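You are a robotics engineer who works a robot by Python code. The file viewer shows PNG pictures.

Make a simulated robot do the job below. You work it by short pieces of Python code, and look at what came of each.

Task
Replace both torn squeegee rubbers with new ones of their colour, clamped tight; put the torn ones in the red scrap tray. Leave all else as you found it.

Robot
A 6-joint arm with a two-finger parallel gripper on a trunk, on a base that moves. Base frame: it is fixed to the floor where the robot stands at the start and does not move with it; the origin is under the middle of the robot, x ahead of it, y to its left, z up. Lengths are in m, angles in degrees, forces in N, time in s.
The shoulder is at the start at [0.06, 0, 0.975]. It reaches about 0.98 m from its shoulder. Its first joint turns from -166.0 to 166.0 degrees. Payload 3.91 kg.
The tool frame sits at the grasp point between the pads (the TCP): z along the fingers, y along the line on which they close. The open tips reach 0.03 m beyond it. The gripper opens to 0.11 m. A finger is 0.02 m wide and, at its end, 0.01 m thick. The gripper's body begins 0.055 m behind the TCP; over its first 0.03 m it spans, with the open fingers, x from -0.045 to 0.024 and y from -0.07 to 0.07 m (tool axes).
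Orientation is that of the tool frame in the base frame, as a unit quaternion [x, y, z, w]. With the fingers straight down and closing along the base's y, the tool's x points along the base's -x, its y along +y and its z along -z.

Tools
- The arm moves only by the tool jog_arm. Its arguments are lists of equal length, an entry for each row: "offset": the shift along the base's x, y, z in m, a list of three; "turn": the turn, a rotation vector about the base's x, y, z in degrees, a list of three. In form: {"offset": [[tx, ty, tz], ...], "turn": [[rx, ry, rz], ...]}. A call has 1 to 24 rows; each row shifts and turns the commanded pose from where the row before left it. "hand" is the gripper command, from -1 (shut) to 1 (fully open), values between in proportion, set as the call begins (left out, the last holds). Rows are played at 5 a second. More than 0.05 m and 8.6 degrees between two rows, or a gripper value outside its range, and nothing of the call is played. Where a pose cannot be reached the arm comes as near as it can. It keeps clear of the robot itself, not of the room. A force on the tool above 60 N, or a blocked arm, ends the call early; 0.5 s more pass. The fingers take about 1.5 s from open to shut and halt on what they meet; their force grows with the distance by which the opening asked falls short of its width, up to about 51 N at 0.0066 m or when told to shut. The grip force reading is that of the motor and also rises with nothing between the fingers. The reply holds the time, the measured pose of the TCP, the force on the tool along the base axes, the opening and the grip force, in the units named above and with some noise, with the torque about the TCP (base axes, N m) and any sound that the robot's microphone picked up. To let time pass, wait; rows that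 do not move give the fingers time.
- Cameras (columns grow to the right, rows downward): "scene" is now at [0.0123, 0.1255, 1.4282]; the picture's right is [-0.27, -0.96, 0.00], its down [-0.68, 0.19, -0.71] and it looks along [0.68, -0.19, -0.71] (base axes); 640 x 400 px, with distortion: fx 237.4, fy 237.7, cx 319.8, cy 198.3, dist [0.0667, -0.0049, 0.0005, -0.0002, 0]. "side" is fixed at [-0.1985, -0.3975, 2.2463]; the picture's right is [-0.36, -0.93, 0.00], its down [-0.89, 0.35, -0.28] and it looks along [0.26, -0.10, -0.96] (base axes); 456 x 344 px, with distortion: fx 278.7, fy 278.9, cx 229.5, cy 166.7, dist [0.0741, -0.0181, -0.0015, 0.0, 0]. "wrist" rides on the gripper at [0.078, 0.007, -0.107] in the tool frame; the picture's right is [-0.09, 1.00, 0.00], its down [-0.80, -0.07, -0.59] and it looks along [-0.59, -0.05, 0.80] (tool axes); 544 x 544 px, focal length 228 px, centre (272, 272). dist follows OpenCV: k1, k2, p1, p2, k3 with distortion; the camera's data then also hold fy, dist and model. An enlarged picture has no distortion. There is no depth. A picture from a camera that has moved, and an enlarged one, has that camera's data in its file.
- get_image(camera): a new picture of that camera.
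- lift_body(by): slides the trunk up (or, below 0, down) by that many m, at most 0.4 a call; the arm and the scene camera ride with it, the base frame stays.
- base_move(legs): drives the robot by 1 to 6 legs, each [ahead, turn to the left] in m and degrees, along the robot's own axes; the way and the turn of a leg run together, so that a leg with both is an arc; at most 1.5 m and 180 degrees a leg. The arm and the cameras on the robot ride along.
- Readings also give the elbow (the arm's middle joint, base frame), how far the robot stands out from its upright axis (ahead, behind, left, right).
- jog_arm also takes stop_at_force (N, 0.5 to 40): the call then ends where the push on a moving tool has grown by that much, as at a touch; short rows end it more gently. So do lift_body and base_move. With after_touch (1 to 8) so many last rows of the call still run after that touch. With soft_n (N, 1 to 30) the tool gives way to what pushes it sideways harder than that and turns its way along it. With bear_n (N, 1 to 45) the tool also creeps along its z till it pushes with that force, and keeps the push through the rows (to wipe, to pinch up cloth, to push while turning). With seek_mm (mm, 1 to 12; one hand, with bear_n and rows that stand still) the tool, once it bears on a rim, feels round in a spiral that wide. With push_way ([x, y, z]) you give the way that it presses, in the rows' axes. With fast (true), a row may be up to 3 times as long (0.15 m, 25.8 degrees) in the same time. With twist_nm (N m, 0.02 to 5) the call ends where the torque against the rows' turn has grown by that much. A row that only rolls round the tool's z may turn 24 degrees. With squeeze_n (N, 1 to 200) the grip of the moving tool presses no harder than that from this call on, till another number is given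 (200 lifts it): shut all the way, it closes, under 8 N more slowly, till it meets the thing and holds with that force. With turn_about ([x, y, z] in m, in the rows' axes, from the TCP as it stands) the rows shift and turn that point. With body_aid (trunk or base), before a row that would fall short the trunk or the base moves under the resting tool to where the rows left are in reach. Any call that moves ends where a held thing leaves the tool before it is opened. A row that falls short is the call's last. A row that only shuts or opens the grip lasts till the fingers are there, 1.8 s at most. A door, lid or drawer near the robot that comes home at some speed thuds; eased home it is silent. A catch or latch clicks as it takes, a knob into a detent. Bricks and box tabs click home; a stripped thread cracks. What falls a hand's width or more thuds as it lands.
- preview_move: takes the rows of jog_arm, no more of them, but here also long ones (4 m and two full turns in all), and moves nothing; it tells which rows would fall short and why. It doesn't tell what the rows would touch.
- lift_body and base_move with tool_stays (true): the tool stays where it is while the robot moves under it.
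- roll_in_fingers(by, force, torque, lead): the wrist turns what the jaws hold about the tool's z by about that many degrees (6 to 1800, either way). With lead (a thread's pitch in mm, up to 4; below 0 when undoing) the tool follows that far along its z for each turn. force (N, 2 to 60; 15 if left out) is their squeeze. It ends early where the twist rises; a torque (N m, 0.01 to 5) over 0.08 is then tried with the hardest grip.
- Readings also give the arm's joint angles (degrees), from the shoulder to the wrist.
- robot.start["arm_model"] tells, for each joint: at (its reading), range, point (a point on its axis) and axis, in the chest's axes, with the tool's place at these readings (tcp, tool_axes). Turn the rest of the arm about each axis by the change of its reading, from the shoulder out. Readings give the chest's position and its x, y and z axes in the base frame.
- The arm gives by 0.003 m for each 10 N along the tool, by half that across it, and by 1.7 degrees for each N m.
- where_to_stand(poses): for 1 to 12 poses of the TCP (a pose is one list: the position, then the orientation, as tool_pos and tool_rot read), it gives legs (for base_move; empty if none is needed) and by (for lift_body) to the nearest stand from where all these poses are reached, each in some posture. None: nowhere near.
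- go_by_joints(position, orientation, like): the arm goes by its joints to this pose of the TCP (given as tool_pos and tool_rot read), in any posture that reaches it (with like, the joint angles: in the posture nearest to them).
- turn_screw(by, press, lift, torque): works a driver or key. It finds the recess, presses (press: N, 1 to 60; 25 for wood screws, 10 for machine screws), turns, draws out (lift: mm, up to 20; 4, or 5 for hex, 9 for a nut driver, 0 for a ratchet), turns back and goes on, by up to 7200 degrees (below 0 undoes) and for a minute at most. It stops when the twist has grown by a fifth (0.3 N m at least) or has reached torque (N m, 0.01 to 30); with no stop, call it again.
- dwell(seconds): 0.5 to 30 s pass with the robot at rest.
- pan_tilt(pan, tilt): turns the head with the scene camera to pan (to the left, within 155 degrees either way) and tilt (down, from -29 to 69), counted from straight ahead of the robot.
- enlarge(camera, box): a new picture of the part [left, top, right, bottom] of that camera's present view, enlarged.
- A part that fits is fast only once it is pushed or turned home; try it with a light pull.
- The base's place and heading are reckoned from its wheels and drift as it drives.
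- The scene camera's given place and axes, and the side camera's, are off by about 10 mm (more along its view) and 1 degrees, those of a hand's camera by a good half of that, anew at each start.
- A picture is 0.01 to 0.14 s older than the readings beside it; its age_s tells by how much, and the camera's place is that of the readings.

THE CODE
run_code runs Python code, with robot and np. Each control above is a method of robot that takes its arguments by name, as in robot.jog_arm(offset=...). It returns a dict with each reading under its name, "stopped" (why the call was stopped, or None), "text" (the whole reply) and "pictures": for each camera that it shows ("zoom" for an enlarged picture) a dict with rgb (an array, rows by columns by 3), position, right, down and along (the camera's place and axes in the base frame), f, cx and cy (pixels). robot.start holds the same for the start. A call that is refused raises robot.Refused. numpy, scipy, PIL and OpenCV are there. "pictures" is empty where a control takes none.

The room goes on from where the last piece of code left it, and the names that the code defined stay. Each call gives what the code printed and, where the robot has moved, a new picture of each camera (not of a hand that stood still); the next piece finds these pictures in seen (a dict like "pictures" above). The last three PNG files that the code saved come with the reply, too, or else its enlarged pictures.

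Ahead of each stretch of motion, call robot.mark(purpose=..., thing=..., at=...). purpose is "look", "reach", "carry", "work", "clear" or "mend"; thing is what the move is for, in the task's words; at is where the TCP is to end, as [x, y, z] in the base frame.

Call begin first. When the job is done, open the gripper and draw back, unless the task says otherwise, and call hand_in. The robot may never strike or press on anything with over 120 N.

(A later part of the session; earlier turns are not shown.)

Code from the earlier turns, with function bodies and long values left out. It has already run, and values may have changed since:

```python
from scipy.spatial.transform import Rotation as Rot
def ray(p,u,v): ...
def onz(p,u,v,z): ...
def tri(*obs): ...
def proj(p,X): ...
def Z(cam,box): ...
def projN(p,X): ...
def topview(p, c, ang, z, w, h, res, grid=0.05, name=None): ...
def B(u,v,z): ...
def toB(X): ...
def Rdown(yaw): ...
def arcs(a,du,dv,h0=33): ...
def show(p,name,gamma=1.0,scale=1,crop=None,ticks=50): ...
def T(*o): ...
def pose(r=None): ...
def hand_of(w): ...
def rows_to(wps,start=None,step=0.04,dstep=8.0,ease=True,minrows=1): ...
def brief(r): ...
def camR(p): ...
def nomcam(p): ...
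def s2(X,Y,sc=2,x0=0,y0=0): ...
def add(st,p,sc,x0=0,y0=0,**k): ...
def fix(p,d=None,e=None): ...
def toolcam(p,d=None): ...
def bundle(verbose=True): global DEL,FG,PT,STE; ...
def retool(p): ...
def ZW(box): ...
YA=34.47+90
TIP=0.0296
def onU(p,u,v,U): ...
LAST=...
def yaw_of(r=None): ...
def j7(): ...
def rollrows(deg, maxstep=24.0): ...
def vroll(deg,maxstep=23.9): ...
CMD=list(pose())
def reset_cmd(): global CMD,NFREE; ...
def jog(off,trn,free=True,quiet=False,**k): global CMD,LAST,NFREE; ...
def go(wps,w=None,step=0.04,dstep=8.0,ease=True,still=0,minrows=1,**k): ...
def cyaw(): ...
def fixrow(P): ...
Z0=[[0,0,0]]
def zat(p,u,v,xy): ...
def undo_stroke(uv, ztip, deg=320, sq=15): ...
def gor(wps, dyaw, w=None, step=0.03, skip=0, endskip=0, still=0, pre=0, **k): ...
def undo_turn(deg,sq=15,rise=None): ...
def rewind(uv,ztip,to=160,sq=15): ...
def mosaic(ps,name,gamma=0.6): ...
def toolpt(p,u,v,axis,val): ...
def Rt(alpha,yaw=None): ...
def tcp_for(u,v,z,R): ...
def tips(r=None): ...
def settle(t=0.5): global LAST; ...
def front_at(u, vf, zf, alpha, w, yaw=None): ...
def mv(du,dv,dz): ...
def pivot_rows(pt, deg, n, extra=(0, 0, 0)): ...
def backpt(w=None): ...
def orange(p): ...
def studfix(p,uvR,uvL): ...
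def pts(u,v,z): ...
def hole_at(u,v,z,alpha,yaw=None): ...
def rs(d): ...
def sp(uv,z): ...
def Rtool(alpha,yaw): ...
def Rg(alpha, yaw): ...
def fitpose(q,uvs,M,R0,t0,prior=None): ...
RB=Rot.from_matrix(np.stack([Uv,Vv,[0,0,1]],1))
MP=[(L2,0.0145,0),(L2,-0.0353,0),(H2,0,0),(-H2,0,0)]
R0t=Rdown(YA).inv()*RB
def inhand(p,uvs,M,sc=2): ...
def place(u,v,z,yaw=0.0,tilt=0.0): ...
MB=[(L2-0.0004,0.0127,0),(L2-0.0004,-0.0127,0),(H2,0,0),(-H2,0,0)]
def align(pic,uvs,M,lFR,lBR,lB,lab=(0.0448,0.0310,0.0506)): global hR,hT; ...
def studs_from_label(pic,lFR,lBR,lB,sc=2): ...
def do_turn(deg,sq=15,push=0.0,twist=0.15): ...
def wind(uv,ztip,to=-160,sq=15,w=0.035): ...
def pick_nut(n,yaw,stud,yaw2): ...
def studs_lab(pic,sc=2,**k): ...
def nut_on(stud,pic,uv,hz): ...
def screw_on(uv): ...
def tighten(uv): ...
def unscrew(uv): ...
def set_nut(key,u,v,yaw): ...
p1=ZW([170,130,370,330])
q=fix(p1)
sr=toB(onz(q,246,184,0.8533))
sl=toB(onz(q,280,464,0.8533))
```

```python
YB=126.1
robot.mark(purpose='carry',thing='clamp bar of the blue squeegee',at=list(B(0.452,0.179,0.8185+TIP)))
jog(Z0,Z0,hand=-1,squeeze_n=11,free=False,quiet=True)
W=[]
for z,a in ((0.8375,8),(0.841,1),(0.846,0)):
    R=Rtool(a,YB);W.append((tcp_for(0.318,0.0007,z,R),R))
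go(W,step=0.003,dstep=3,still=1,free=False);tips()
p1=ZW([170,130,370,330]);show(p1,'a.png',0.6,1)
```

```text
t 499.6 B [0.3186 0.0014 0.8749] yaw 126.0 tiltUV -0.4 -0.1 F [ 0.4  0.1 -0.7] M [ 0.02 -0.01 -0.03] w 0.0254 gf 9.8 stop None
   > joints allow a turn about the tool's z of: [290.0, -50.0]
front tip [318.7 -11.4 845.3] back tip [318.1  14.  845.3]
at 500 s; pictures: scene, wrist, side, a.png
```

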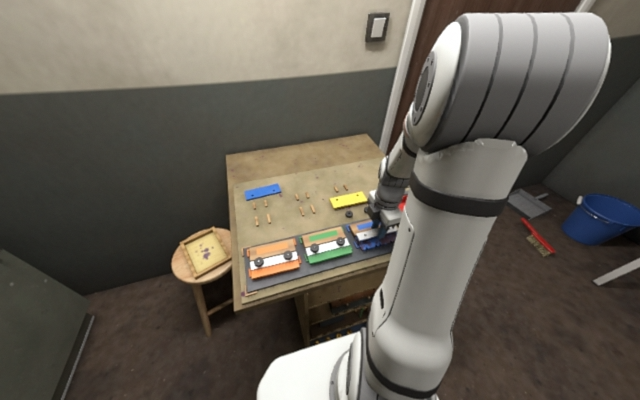

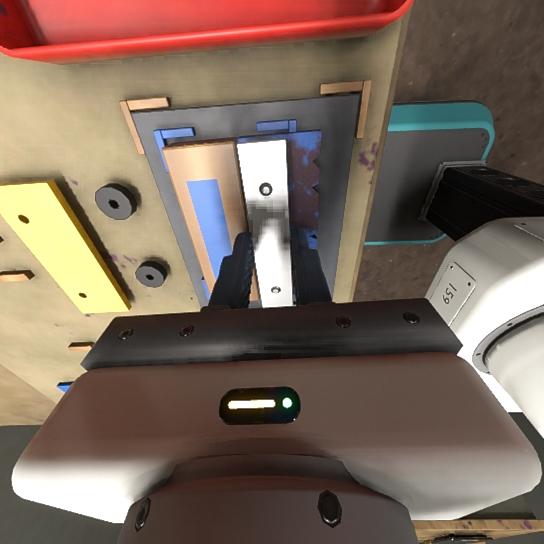

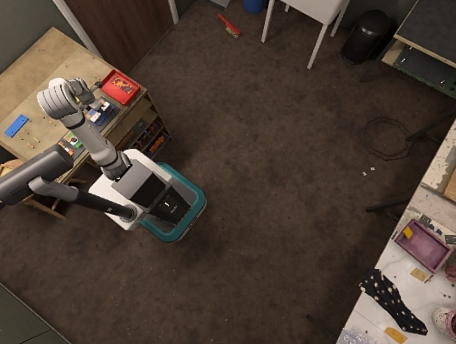

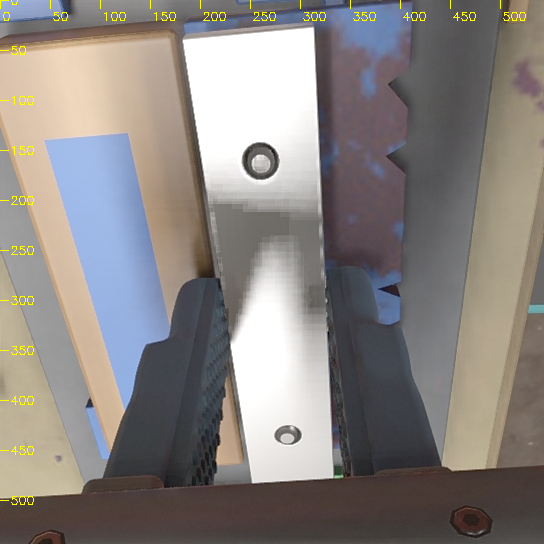

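```python
R1=Rdown(YB);R2=Rdown(YA)
W=[(tcp_for(0.318,0.0007,0.866,R1),R1),(tcp_for(0.335,0.03,0.878,R1),R1),(tcp_for(0.44,0.165,0.868,R2),R2),(tcp_for(0.452,0.179,0.84,R2),R2)]
off,trn=rows_to(W,tuple(CMD),0.025,8,True,1)
pv=robot.preview_move(offset=off,turn=trn);print(pv['text'][:400])
if 'short' not in pv['text'] or 'no row' in pv['text'].lower() or 'none' in pv['text'].lower():
    pass
print(len(off))
```

```text
every row is in reach
12
at 500 s; pictures: scene, wrist, side
```

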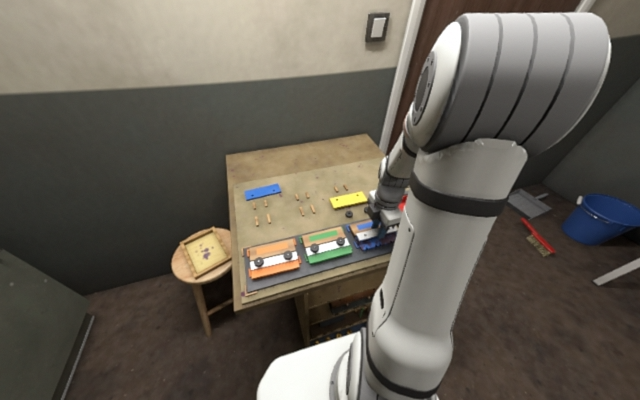

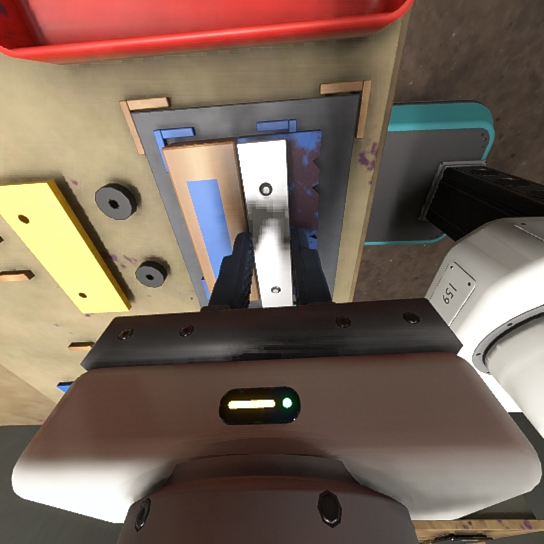

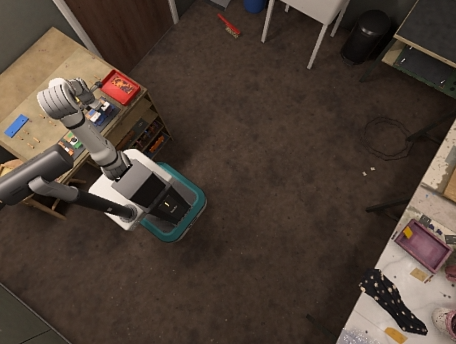

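```python
o1=[[0,0,0.003],[0,0,0.005],[0,0,0.007],[0,0,0.008]]
st=(CMD[0]+np.array([0,0,0.023]),CMD[1])
W=[(tcp_for(0.335,0.03,0.879,R1),R1),(tcp_for(0.44,0.165,0.866,R2),R2),(tcp_for(0.452,0.179,0.838,R2),R2)]
off,trn=rows_to(W,st,0.025,8,True,1)
jog(o1+off+Z0,Z0*4+trn+Z0);tips()
p1=ZW([150,110,390,350]);show(p1,'a.png',0.7,2)
```

```text
t 503.2 B [0.4535 0.1783 0.8691] yaw 124.8 tiltUV -0.6 -0.2 F [-0.2  0.4 -0.6] M [0.01 0.02 0.  ] w 0.0254 gf 9.8 stop None
   > joints allow a turn about the tool's z of: [290.0, -50.0]
front tip [453.3 165.5 839.5] back tip [453.1 190.9 839.5]
at 503 s; pictures: scene, wrist, side, a.png
```

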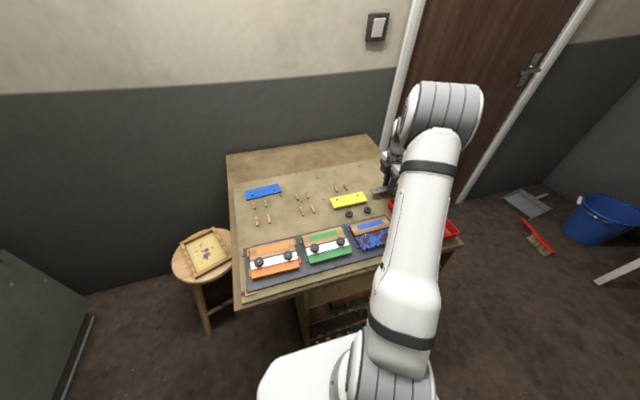

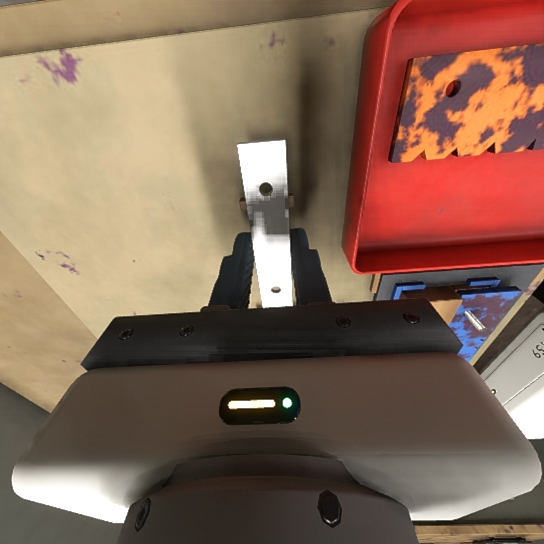

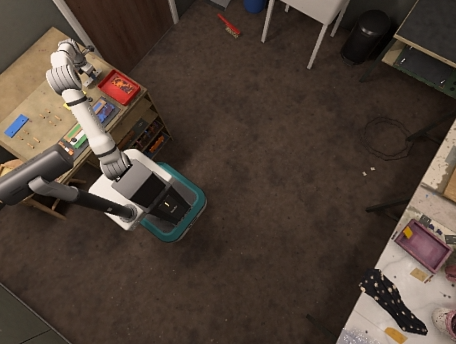

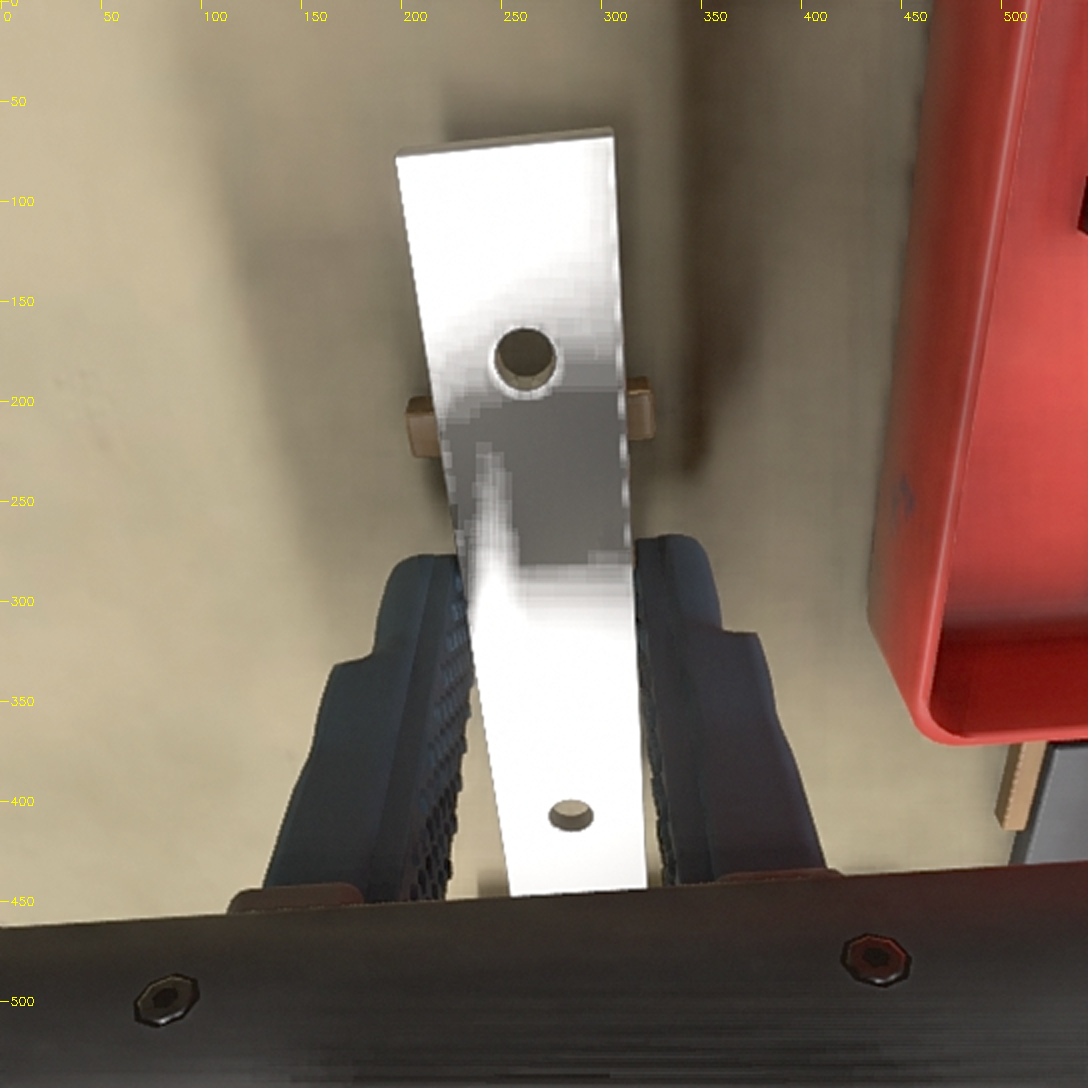

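```python
q=fix(p1);print(toB(onz(q,208,212,0.8175))*1000,toB(onz(q,324,204,0.8175))*1000)
hT,hR=inhand(p1,[(397,156),(614,136),(526,364),(571,816)],MB)
ur=toB(onz(q,266,208,0.8175))[0]
if abs(ur-0.472)<0.006:
    jog([mv(-0.0005,0,-0.004)]*3+[mv(0,0,-0.002)]*7,Z0*10,stop_at_force=2.5,free=False);tips()
```

```text
[475.1357 197.981  817.5   ] [474.5056 160.6075 817.5   ]
in hand [-0.972  -0.0038 24.677 ] [-0.0366 -0.9979 -0.4908] [-0.6  0.6  0.6  0.3  0.  -1.2 -0.1  0.2 -0.1]
t 505.6 B [0.4514 0.1784 0.848 ] yaw 124.8 tiltUV -0.4 -0.2 F [-0.7  0.   0.4] M [-0.03 -0.02  0.  ] w 0.0254 gf 9.2 stop stopped in row 10: the force on the tool changed by as much as was asked; the commanded pose now lies on the row's line, as far along as the tool got
   > joints allow a turn about the tool's z of: [290.0, -50.0]
   > stopped in row 10: the force on the tool changed by as much as was asked; the commanded pose now lies on the row's line, as far along as the tool got
front tip [451.2 165.6 818.4] back tip [451.1 191.  818.4]
at 506 s; pictures: scene, wrist, side
```

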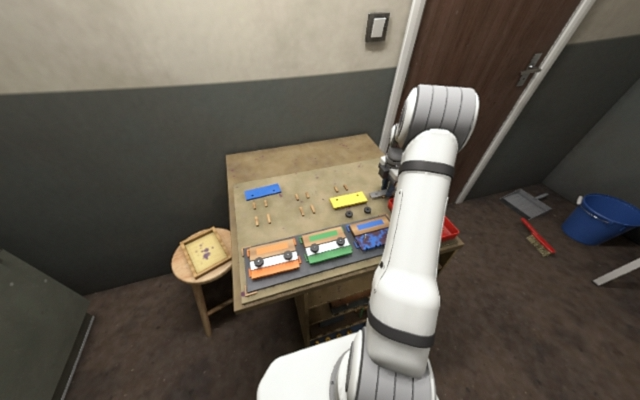

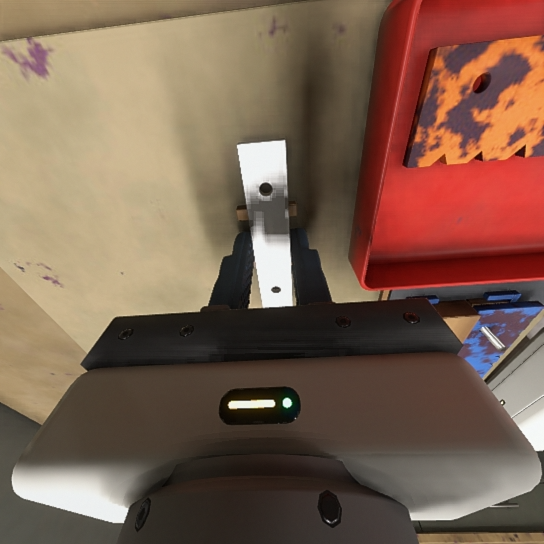

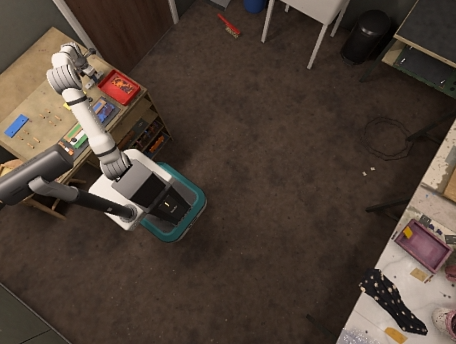

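```python
BAR2=(pose()[0].copy(),pose()[1])
robot.mark(purpose='clear',thing='clamp bar of the blue squeegee',at=list(B(0.4514,0.1784,0.885)))
jog(Z0*2+[[0,0,0.004],[0,0,0.012]],Z0*4,hand=hand_of(0.0515),squeeze_n=200,quiet=True)
pb=ZW([150,110,390,350])
UG=0.321
P,R=front_at(UG,-0.040,0.838,17.3,0.0515,YA)
robot.mark(purpose='reach',thing='torn blue rubber',at=list(P))
go([(B(0.44,0.16,0.905),Rt(2)),(P+np.array(mv(0.01,0.02,0.04)),Rt(15)),(P,R)],step=0.03,still=2);tips()
p1=ZW([120,90,400,370]);show(p1,'a.png',0.7,2);show(pb,'b.png',0.7,1)
```

```text
t 510.1 B [ 0.321  -0.0253  0.8734] yaw 124.1 tiltUV 0.4 17.1 F [-0.9  0.3  0.3] M [ 0.04 -0.01  0.02] w 0.0516 gf 0.0 stop None
   > mean force: [-0.15, 0.59, -0.23]
   > joints allow a turn about the tool's z of: [330.0, -10.0]
front tip [321.1 -41.3 837.5] back tip [321.3   8.1 852.7]
at 510 s; pictures: scene, wrist, side, a.png, b.png
```

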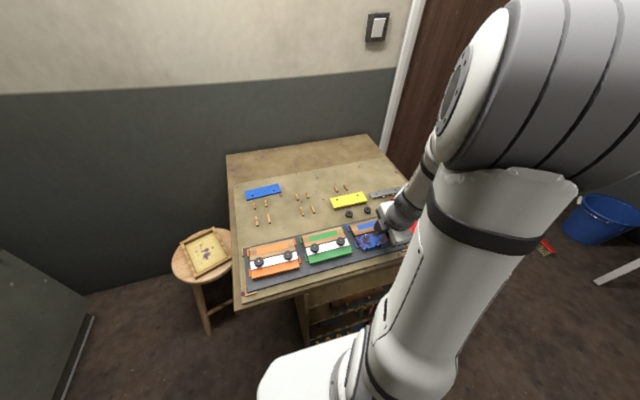

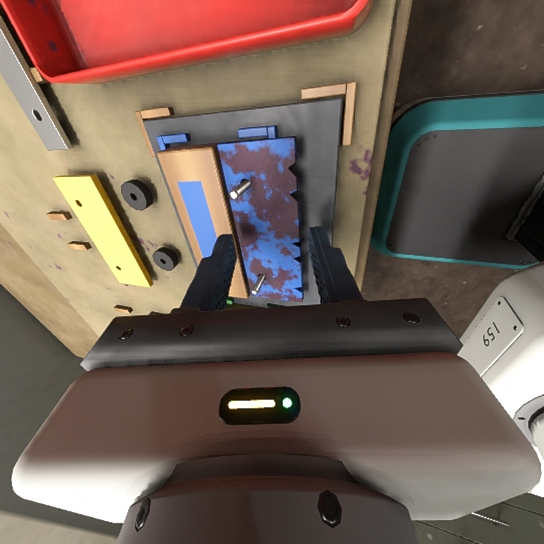

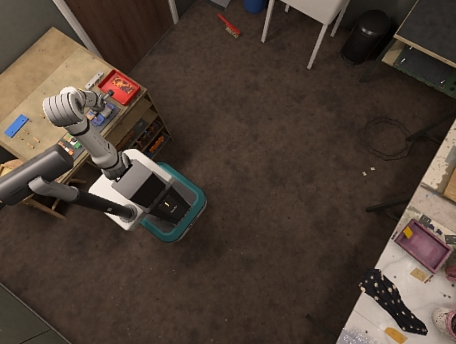

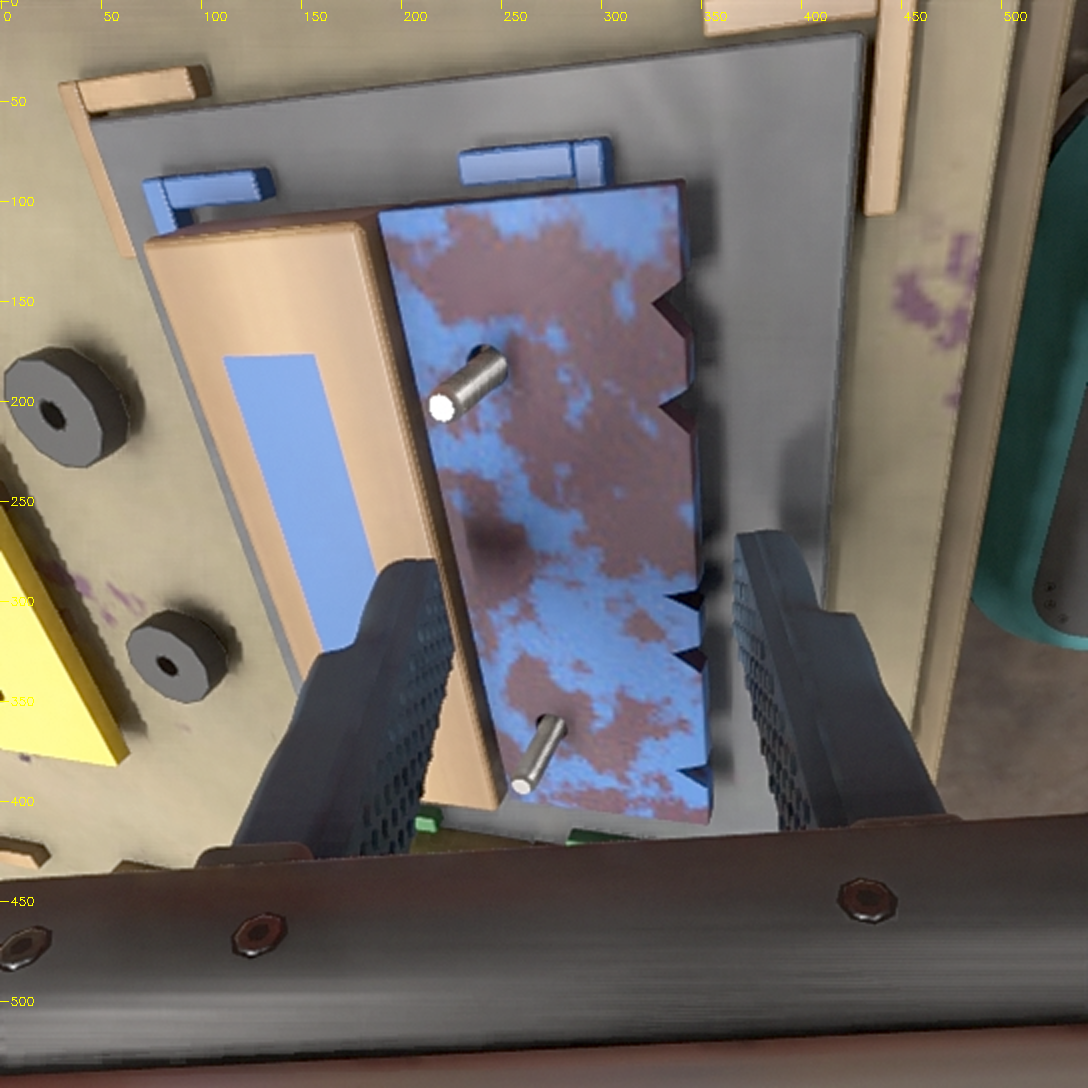

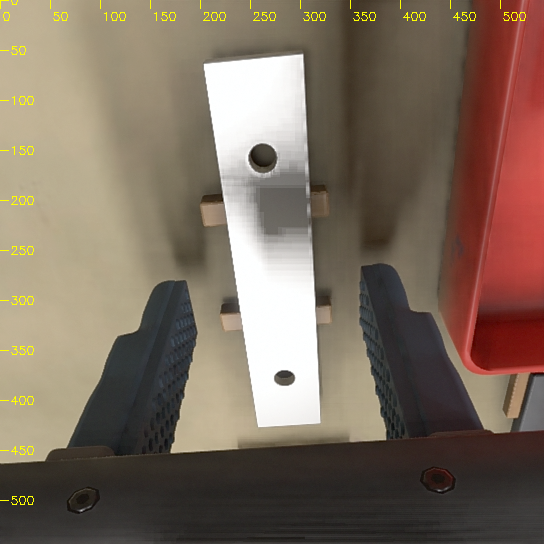

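```python
q=fix(p1)
def m(X,Y,z): return np.round(toB(onz(q,*s2(X,Y),z))*1000,1)
print('studs',m(441,407,0.8533),m(521,786,0.8533))
print('corners',m(380,213,0.833),m(681,186,0.833),m(709,824,0.833),m(508,802,0.833))
print('lip',m(696,440,0.833),m(699,585,0.833),m(704,640,0.833))
print('notch tips',m(653,302,0.833),m(659,405,0.833),m(665,596,0.833),m(675,654,0.833),m(677,770,0.833))
print('handle',m(357,226,0.838),m(148,243,0.838),m(497,808,0.838))
print('stops',m(160,182,0.8225),m(575,146,0.8225))
qb=fix(pb)
for uv in ((263,158),(285,377),(204,64),(303,55),(258,427),(320,423)): print(np.round(toB(onz(qb,*uv,0.8225))*1000,1))
```

```text
studs [358.    1.6 853.3] [278.9   0.2 853.3]
corners [382.6  16.7 833. ] [383.4 -33.2 833. ] [255.4 -35.1 833. ] [253.2  15.4 833. ]
lip [345.7 -34.4 833. ] [317.7 -34.3 833. ] [305.5 -35.  833. ]
notch tips [367.8 -28.2 833. ] [351.6 -28.3 833. ] [314.8 -27.5 833. ] [301.6 -29.  833. ] [270.7 -28.2 833. ]
handle [381.7  18.5 838. ] [381.1  60.2 838. ] [255.7  15.9 838. ]
stops [388.8  66.6 822.5] [388.7 -14.1 822.5]
[490.7 179.5 822.5]
[411.1 179.4 822.5]
[515.1 192.3 822.5]
[514.9 166.8 822.5]
[386.2 192.3 822.5]
[386.2 167.1 822.5]
at 510 s; pictures: none, as the robot has not moved
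```

```python
UG=0.324;WG=0.0515;AL=17.3
robot.mark(purpose='work',thing='torn blue rubber',at=list(front_at(UG,-0.0284,0.8222,AL,WG,YA)[0]))
go([front_at(UG,-0.0378,0.830,AL,WG,YA),front_at(UG,-0.0295,0.830,AL,WG,YA)],step=0.0025,ease=False,still=3,free=False);tips()
p1=ZW([120,90,400,370]);show(p1,'a.png',0.7,2)
```

```text
t 512.1 B [ 0.3241 -0.0143  0.8661] yaw 124.0 tiltUV 0.2 17.2 F [-0.9 -2.4 -0.1] M [-0.07  0.02 -0.01] w 0.0516 gf 0.7 stop None
   > mean force: [-2.12, -0.59, 0.16]
   > joints allow a turn about the tool's z of: [330.0, -10.0]
front tip [324.  -30.2 830.2] back tip [324.4  19.1 845.5]
at 512 s; pictures: scene, wrist, side, a.png
```

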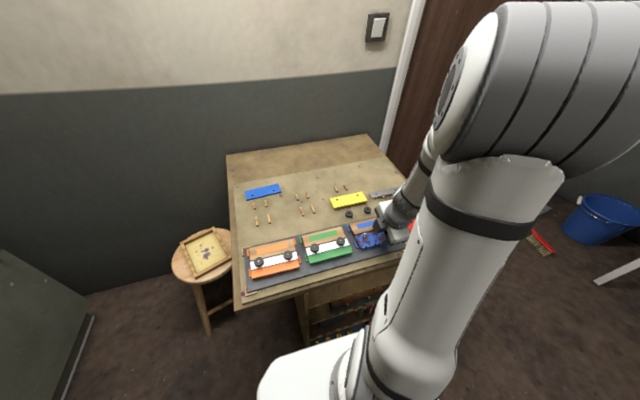

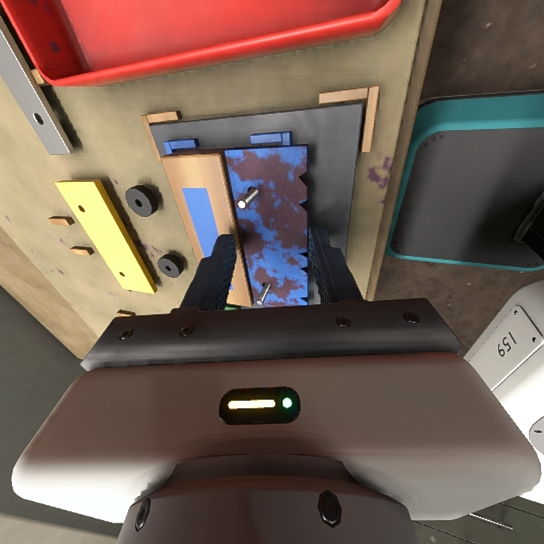

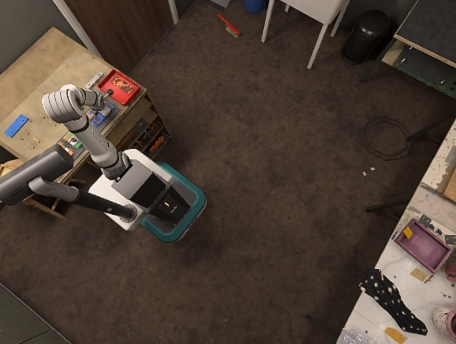

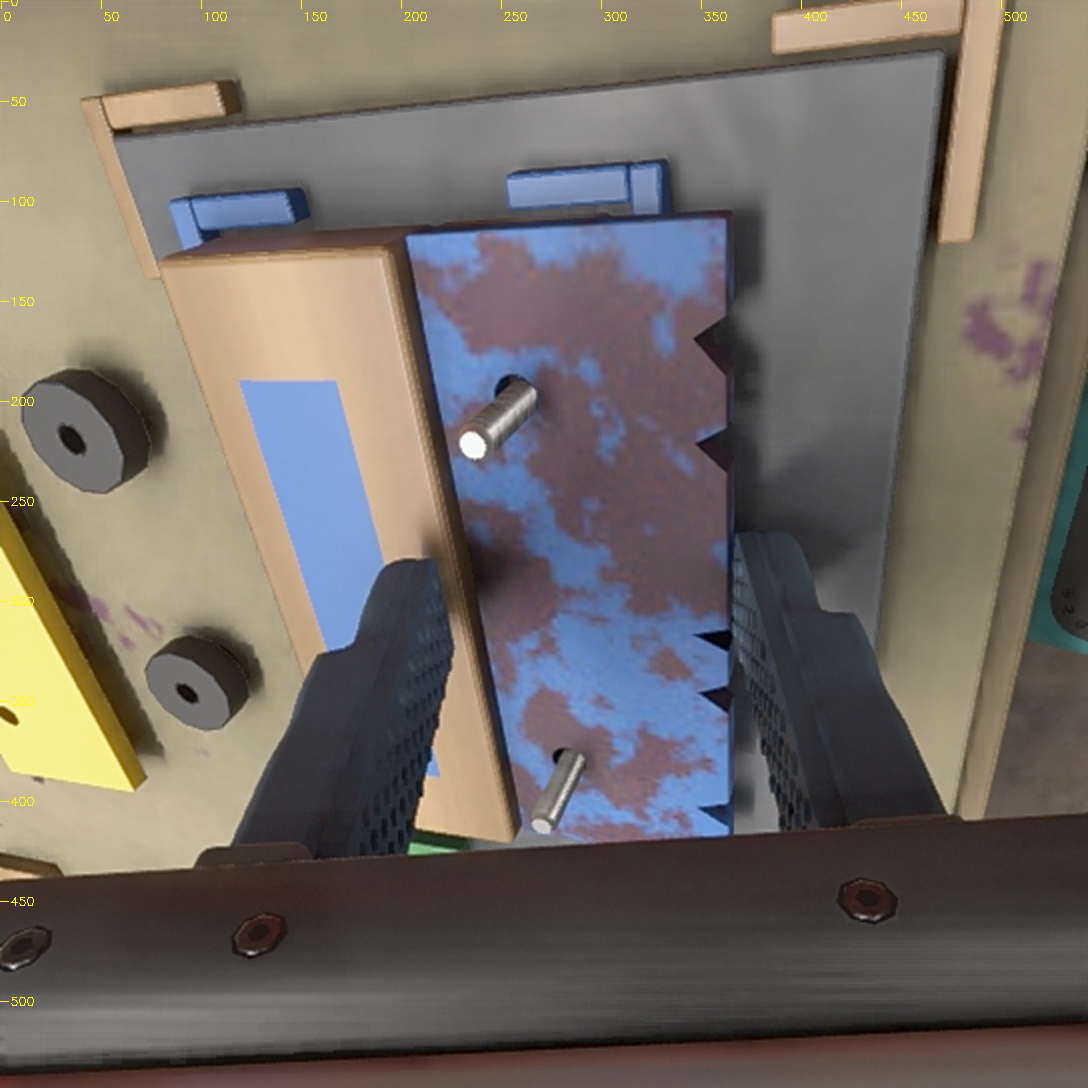

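```python
q=fix(p1)
print('studs',m(473,444,0.8533),m(541,824,0.8533))
print('corners',m(407,236,0.833),m(726,220,0.833))
print('handle',m(386,250,0.838),m(163,263,0.838),m(511,840,0.838))
print('stops',m(187,201,0.8225),m(631,166,0.8225))
pz=ZW([130,120,220,210]);show(pz,'a.png',0.7,1)
ps=Z('scene',[335,205,405,260]);show(ps,'b.png',0.8,1.5)
```

```text
studs [357.9   4.5 853.3] [278.9   4.7 853.3]
corners [383.1  19.7 833. ] [382.7 -30.1 833. ]
handle [382.1  21.  838. ] [382.1  63.1 838. ] [255.8  21.2 838. ]
stops [389.1  67.2 822.5] [389.  -14.  822.5]
at 512 s; pictures: a.png, b.png
```

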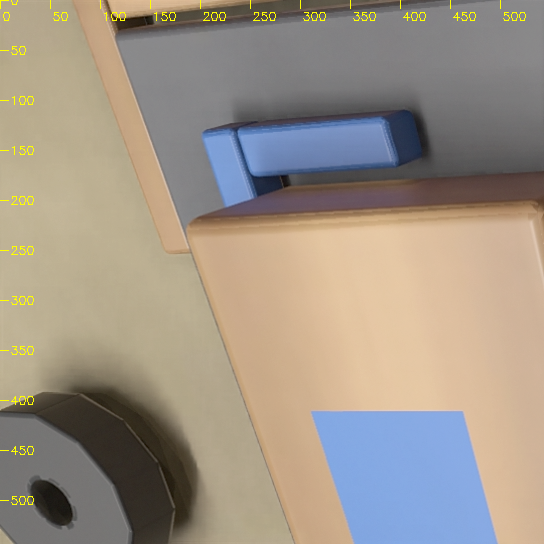

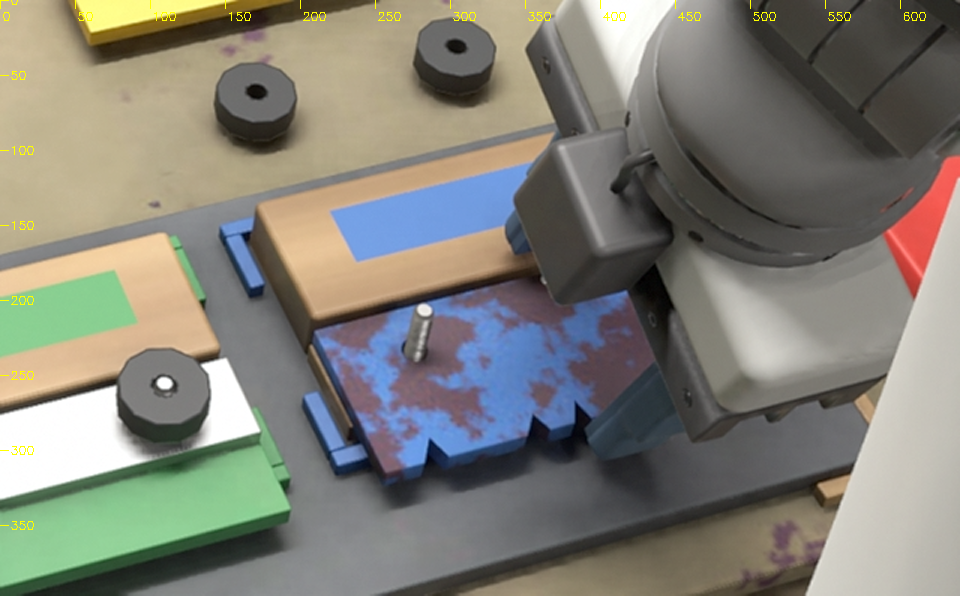

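```python
go([front_at(UG,-0.0287,0.8298,AL,WG,YA),front_at(UG,-0.0277,0.8222,AL,WG,YA)],step=0.0012,ease=False,still=3,free=False);tips()
p1=ZW([120,90,400,370]);show(p1,'a.png',0.7,2)
ps=Z('scene',[335,205,405,260]);show(ps,'b.png',0.8,1.5)
```

```text
t 514.4 B [ 0.3243 -0.0133  0.8587] yaw 124.3 tiltUV 0.0 17.3 F [-1.4 -4.3  1.4] M [-0.13  0.1   0.  ] w 0.0517 gf 1.7 stop None
   > mean force: [-4.13, -1.52, 1.72]
   > joints allow a turn about the tool's z of: [330.0, -10.0]
front tip [324.2 -29.2 822.8] back tip [324.4  20.1 838.1]
at 514 s; pictures: scene, wrist, side, a.png, b.png
```

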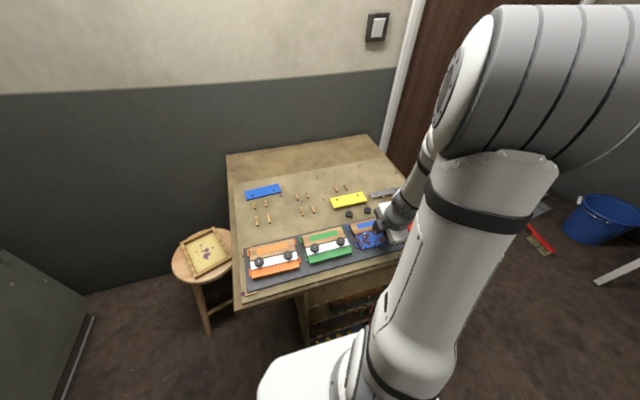

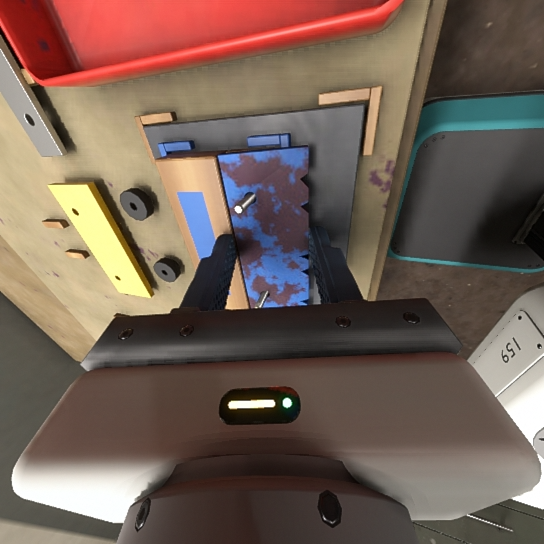

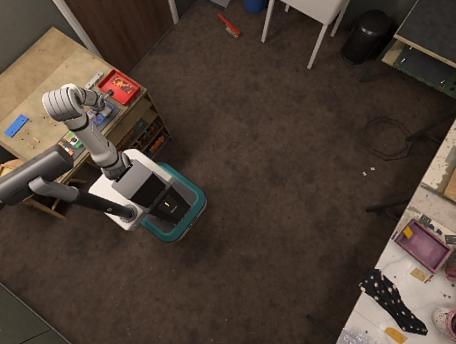

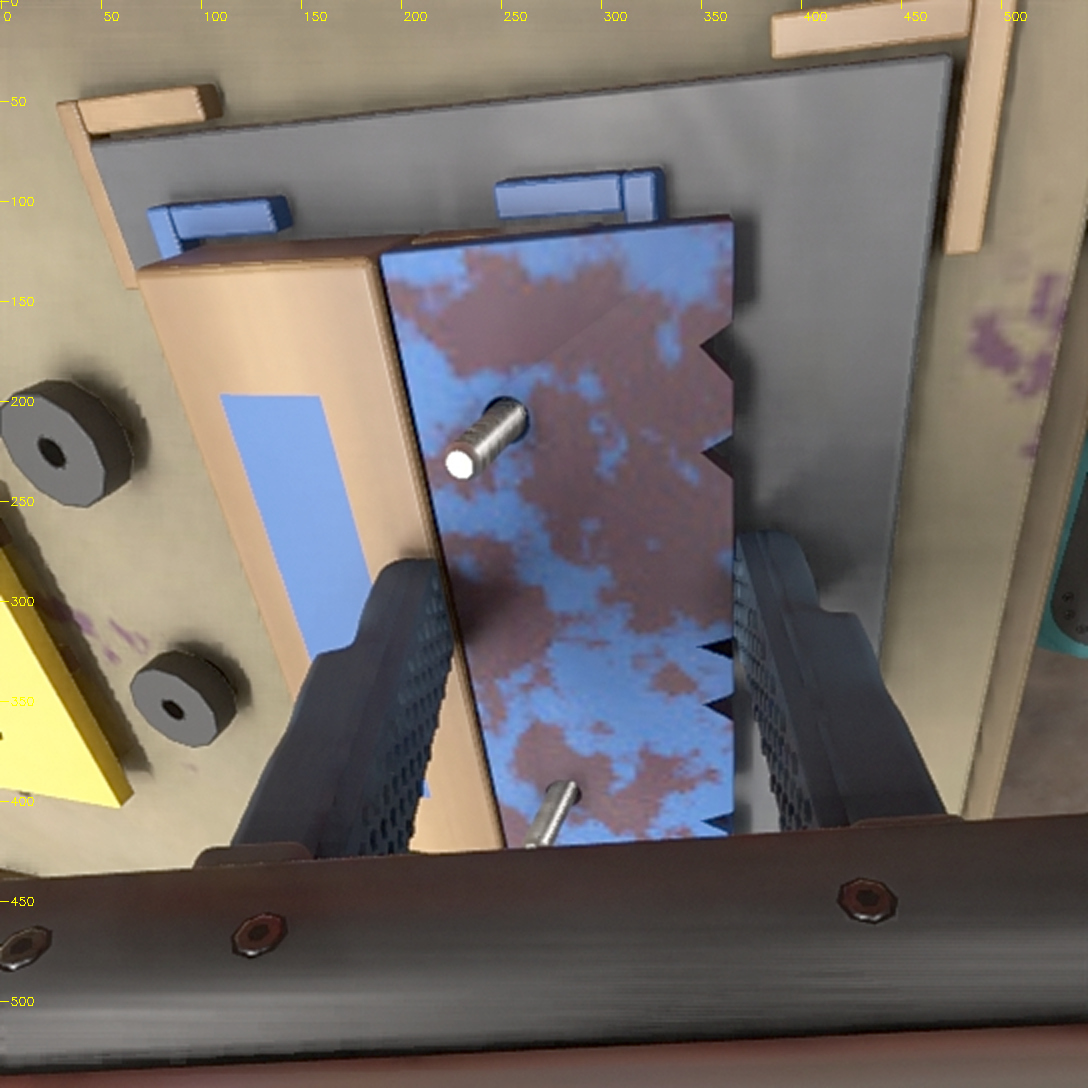

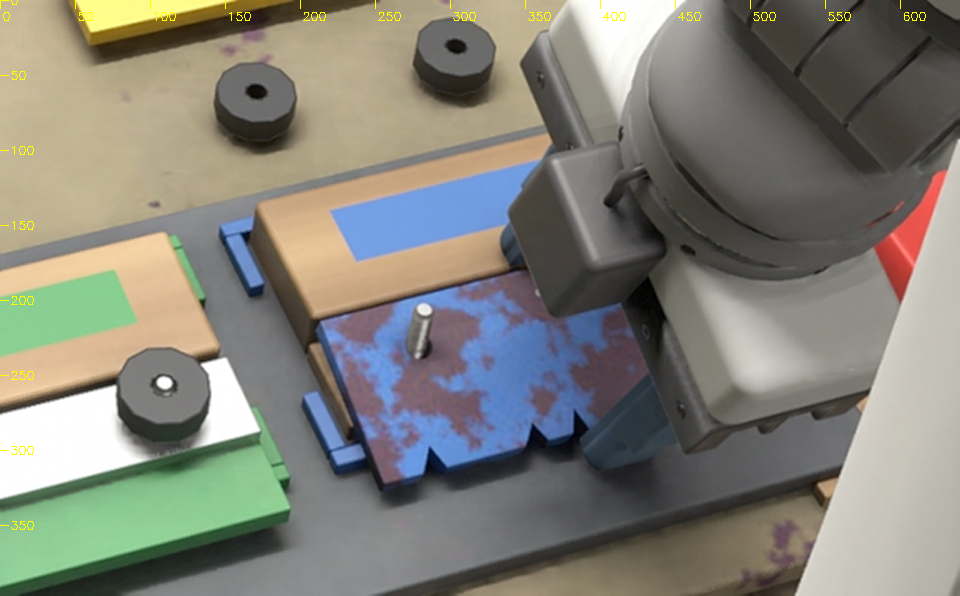

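```python
q=fix(p1)
uv=[s2(*a) for a in [(382,254),(732,221),(507,418),(563,793)]]
t,R,res=fitpose(q,uv,MP,RB*Rot.from_euler('x',10,degrees=True),B(0.318,0.003,0.836))
print(toB(t)*1000,np.degrees((RB.inv()*R).as_rotvec()),res)
for pt in ((0.006,0.0145,0),(0.006,-0.0353,0),(0.006,-0.0353,-0.007)): print(np.round(toB(t+R.apply(pt))*1000,1))
print('studs',m(460,464,0.8533));print('handle',m(366,262,0.838),m(141,271,0.838))
tc,Rc,res=fitpose(toolcam(p1),uv,MP,R0t,np.array([0,-0.01,0.026]));print(tc*1000,np.degrees((R0t.inv()*Rc).as_rotvec()),res)
for pt in ((0.006,0.0145,0),(0.006,-0.0353,0)): print('tool',np.round((tc+Rc.apply(pt))*1000,1))
pz=ZW([205,195,265,255]);show(pz,'a.png',0.6,1.5)
```

```text
[318.2549   4.3784 835.2895] [13.8324  0.4689 -0.1016] [ 0.1 -0.2 -0.1 -0.1  0.   0.3 -0.  -0.1]
[324.3  18.5 838.7]
[324.2 -29.9 826.8]
[324.1 -28.2 820. ]
studs [358.    4.3 853.3]
handle [382.   21.5 838. ] [382.2  62.3 838. ]
[-6.0799 -9.9382 27.6066] [-3.4391  0.5097  0.0868] [ 0.1 -0.2 -0.1 -0.1  0.   0.3 -0.  -0.1]
tool [ -0.1 -24.4  28.5]
tool [-0.  25.3 25.5]
at 514 s; pictures: a.png
```

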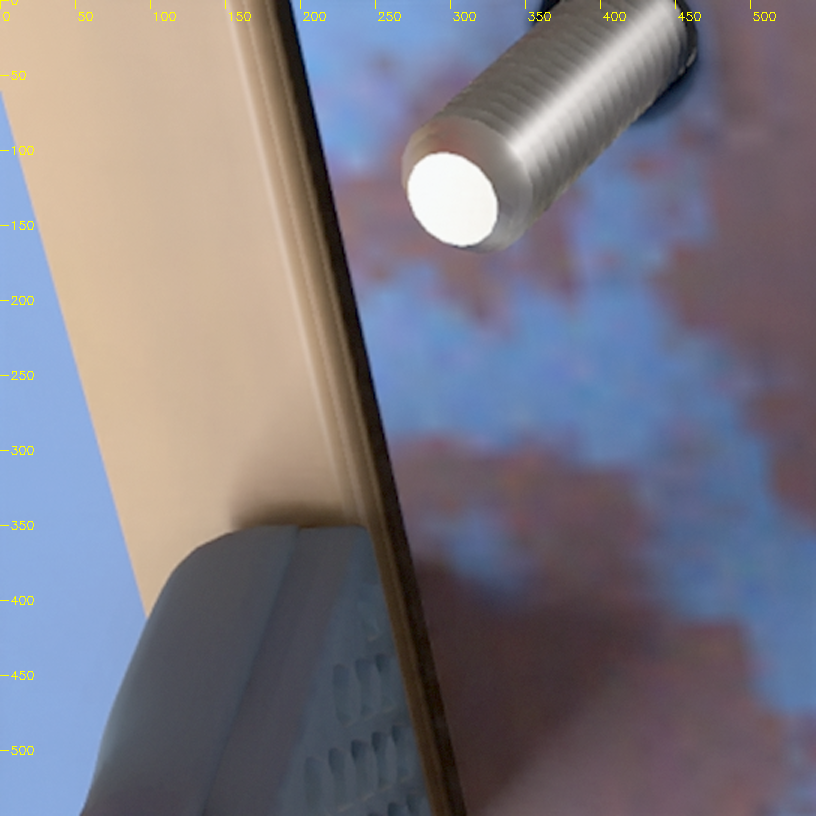

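```python
go([front_at(UG,-0.0277,0.8208,AL,WG,YA)],step=0.0007,ease=False,still=3,free=False);tips()
p1=ZW([120,90,400,370]);show(p1,'a.png',0.7,2)
```

```text
t 515.7 B [ 0.3241 -0.0134  0.8584] yaw 124.1 tiltUV 0.1 17.4 F [ 1.7 -4.   4.8] M [-0.01 -0.03  0.02] w 0.0517 gf 1.2 stop None
   > mean force: [-2.98, -3.51, 4.93]
   > joints allow a turn about the tool's z of: [330.0, -10.0]
front tip [324.  -29.2 822.4] back tip [324.3  20.1 837.9]
at 516 s; pictures: scene, wrist, side, a.png
```

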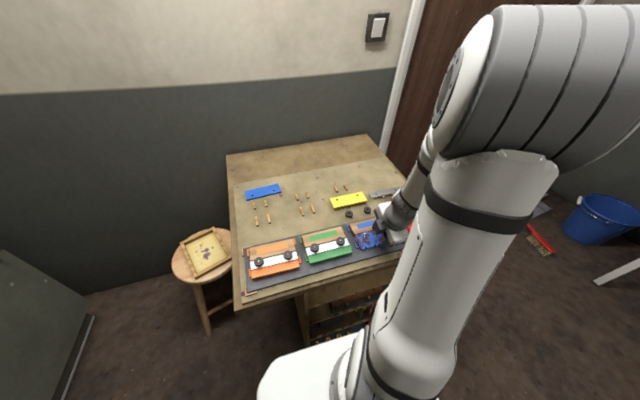

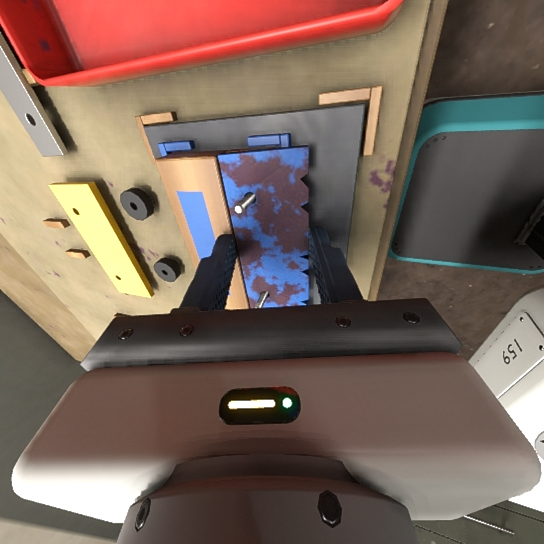

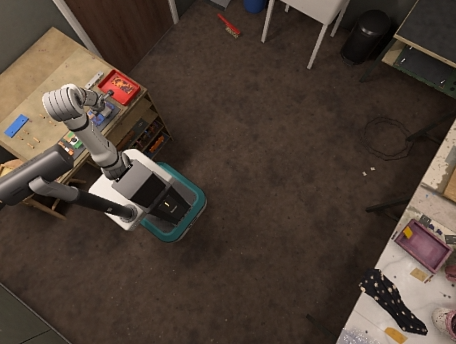

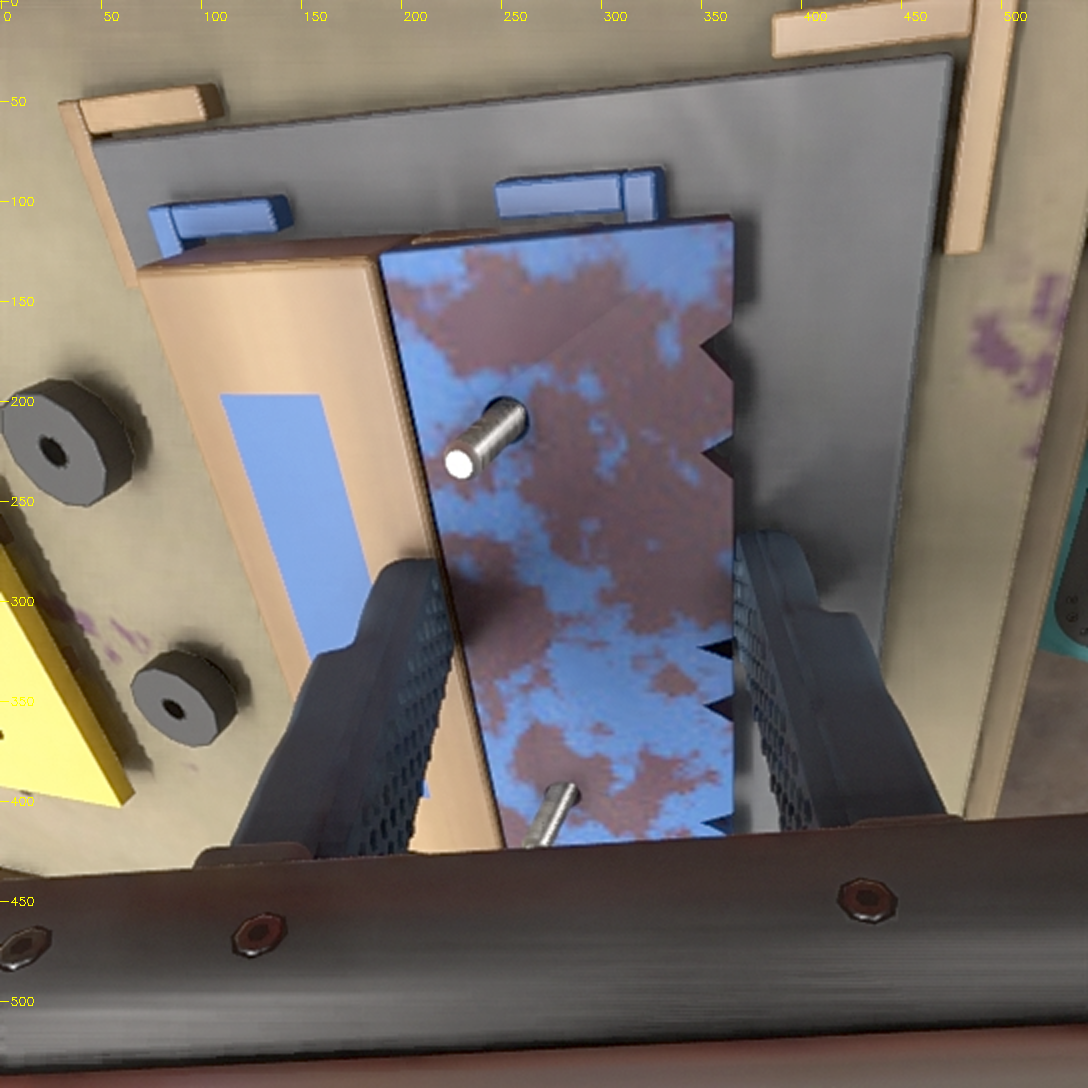

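```python
jog(Z0*2,Z0*2,hand=-1,squeeze_n=5,free=False);tips()
if LAST['grip_width']>0.0485:
    jog(Z0*2,Z0*2,hand=-1,squeeze_n=7.8,free=False);tips()
p1=ZW([120,90,400,370]);show(p1,'a.png',0.7,2)
```

```text
t 517.3 B [ 0.3244 -0.0147  0.8562] yaw 124.1 tiltUV 0.1 17.4 F [-1.9 -5.4  2.7] M [-0.06  0.    0.  ] w 0.0497 gf 6.2 stop None
   > mean force: [-4.74, -3.72, 4.86]
   > joints allow a turn about the tool's z of: [330.0, -10.0]
front tip [324.3 -29.5 820.5] back tip [324.6  17.9 835.4]
t 517.8 B [ 0.3245 -0.0146  0.8562] yaw 124.1 tiltUV 0.1 17.4 F [-0.3 -5.9  2.5] M [-0.04  0.01  0.03] w 0.0497 gf 6.2 stop None
   > mean force: [-5.39, -1.93, 2.93]
   > joints allow a turn about the tool's z of: [330.0, -10.0]
front tip [324.4 -29.4 820.5] back tip [324.7  18.  835.4]
WARN camera pose differs 0.003872118497701696
at 518 s; pictures: scene, wrist, side, a.png
```

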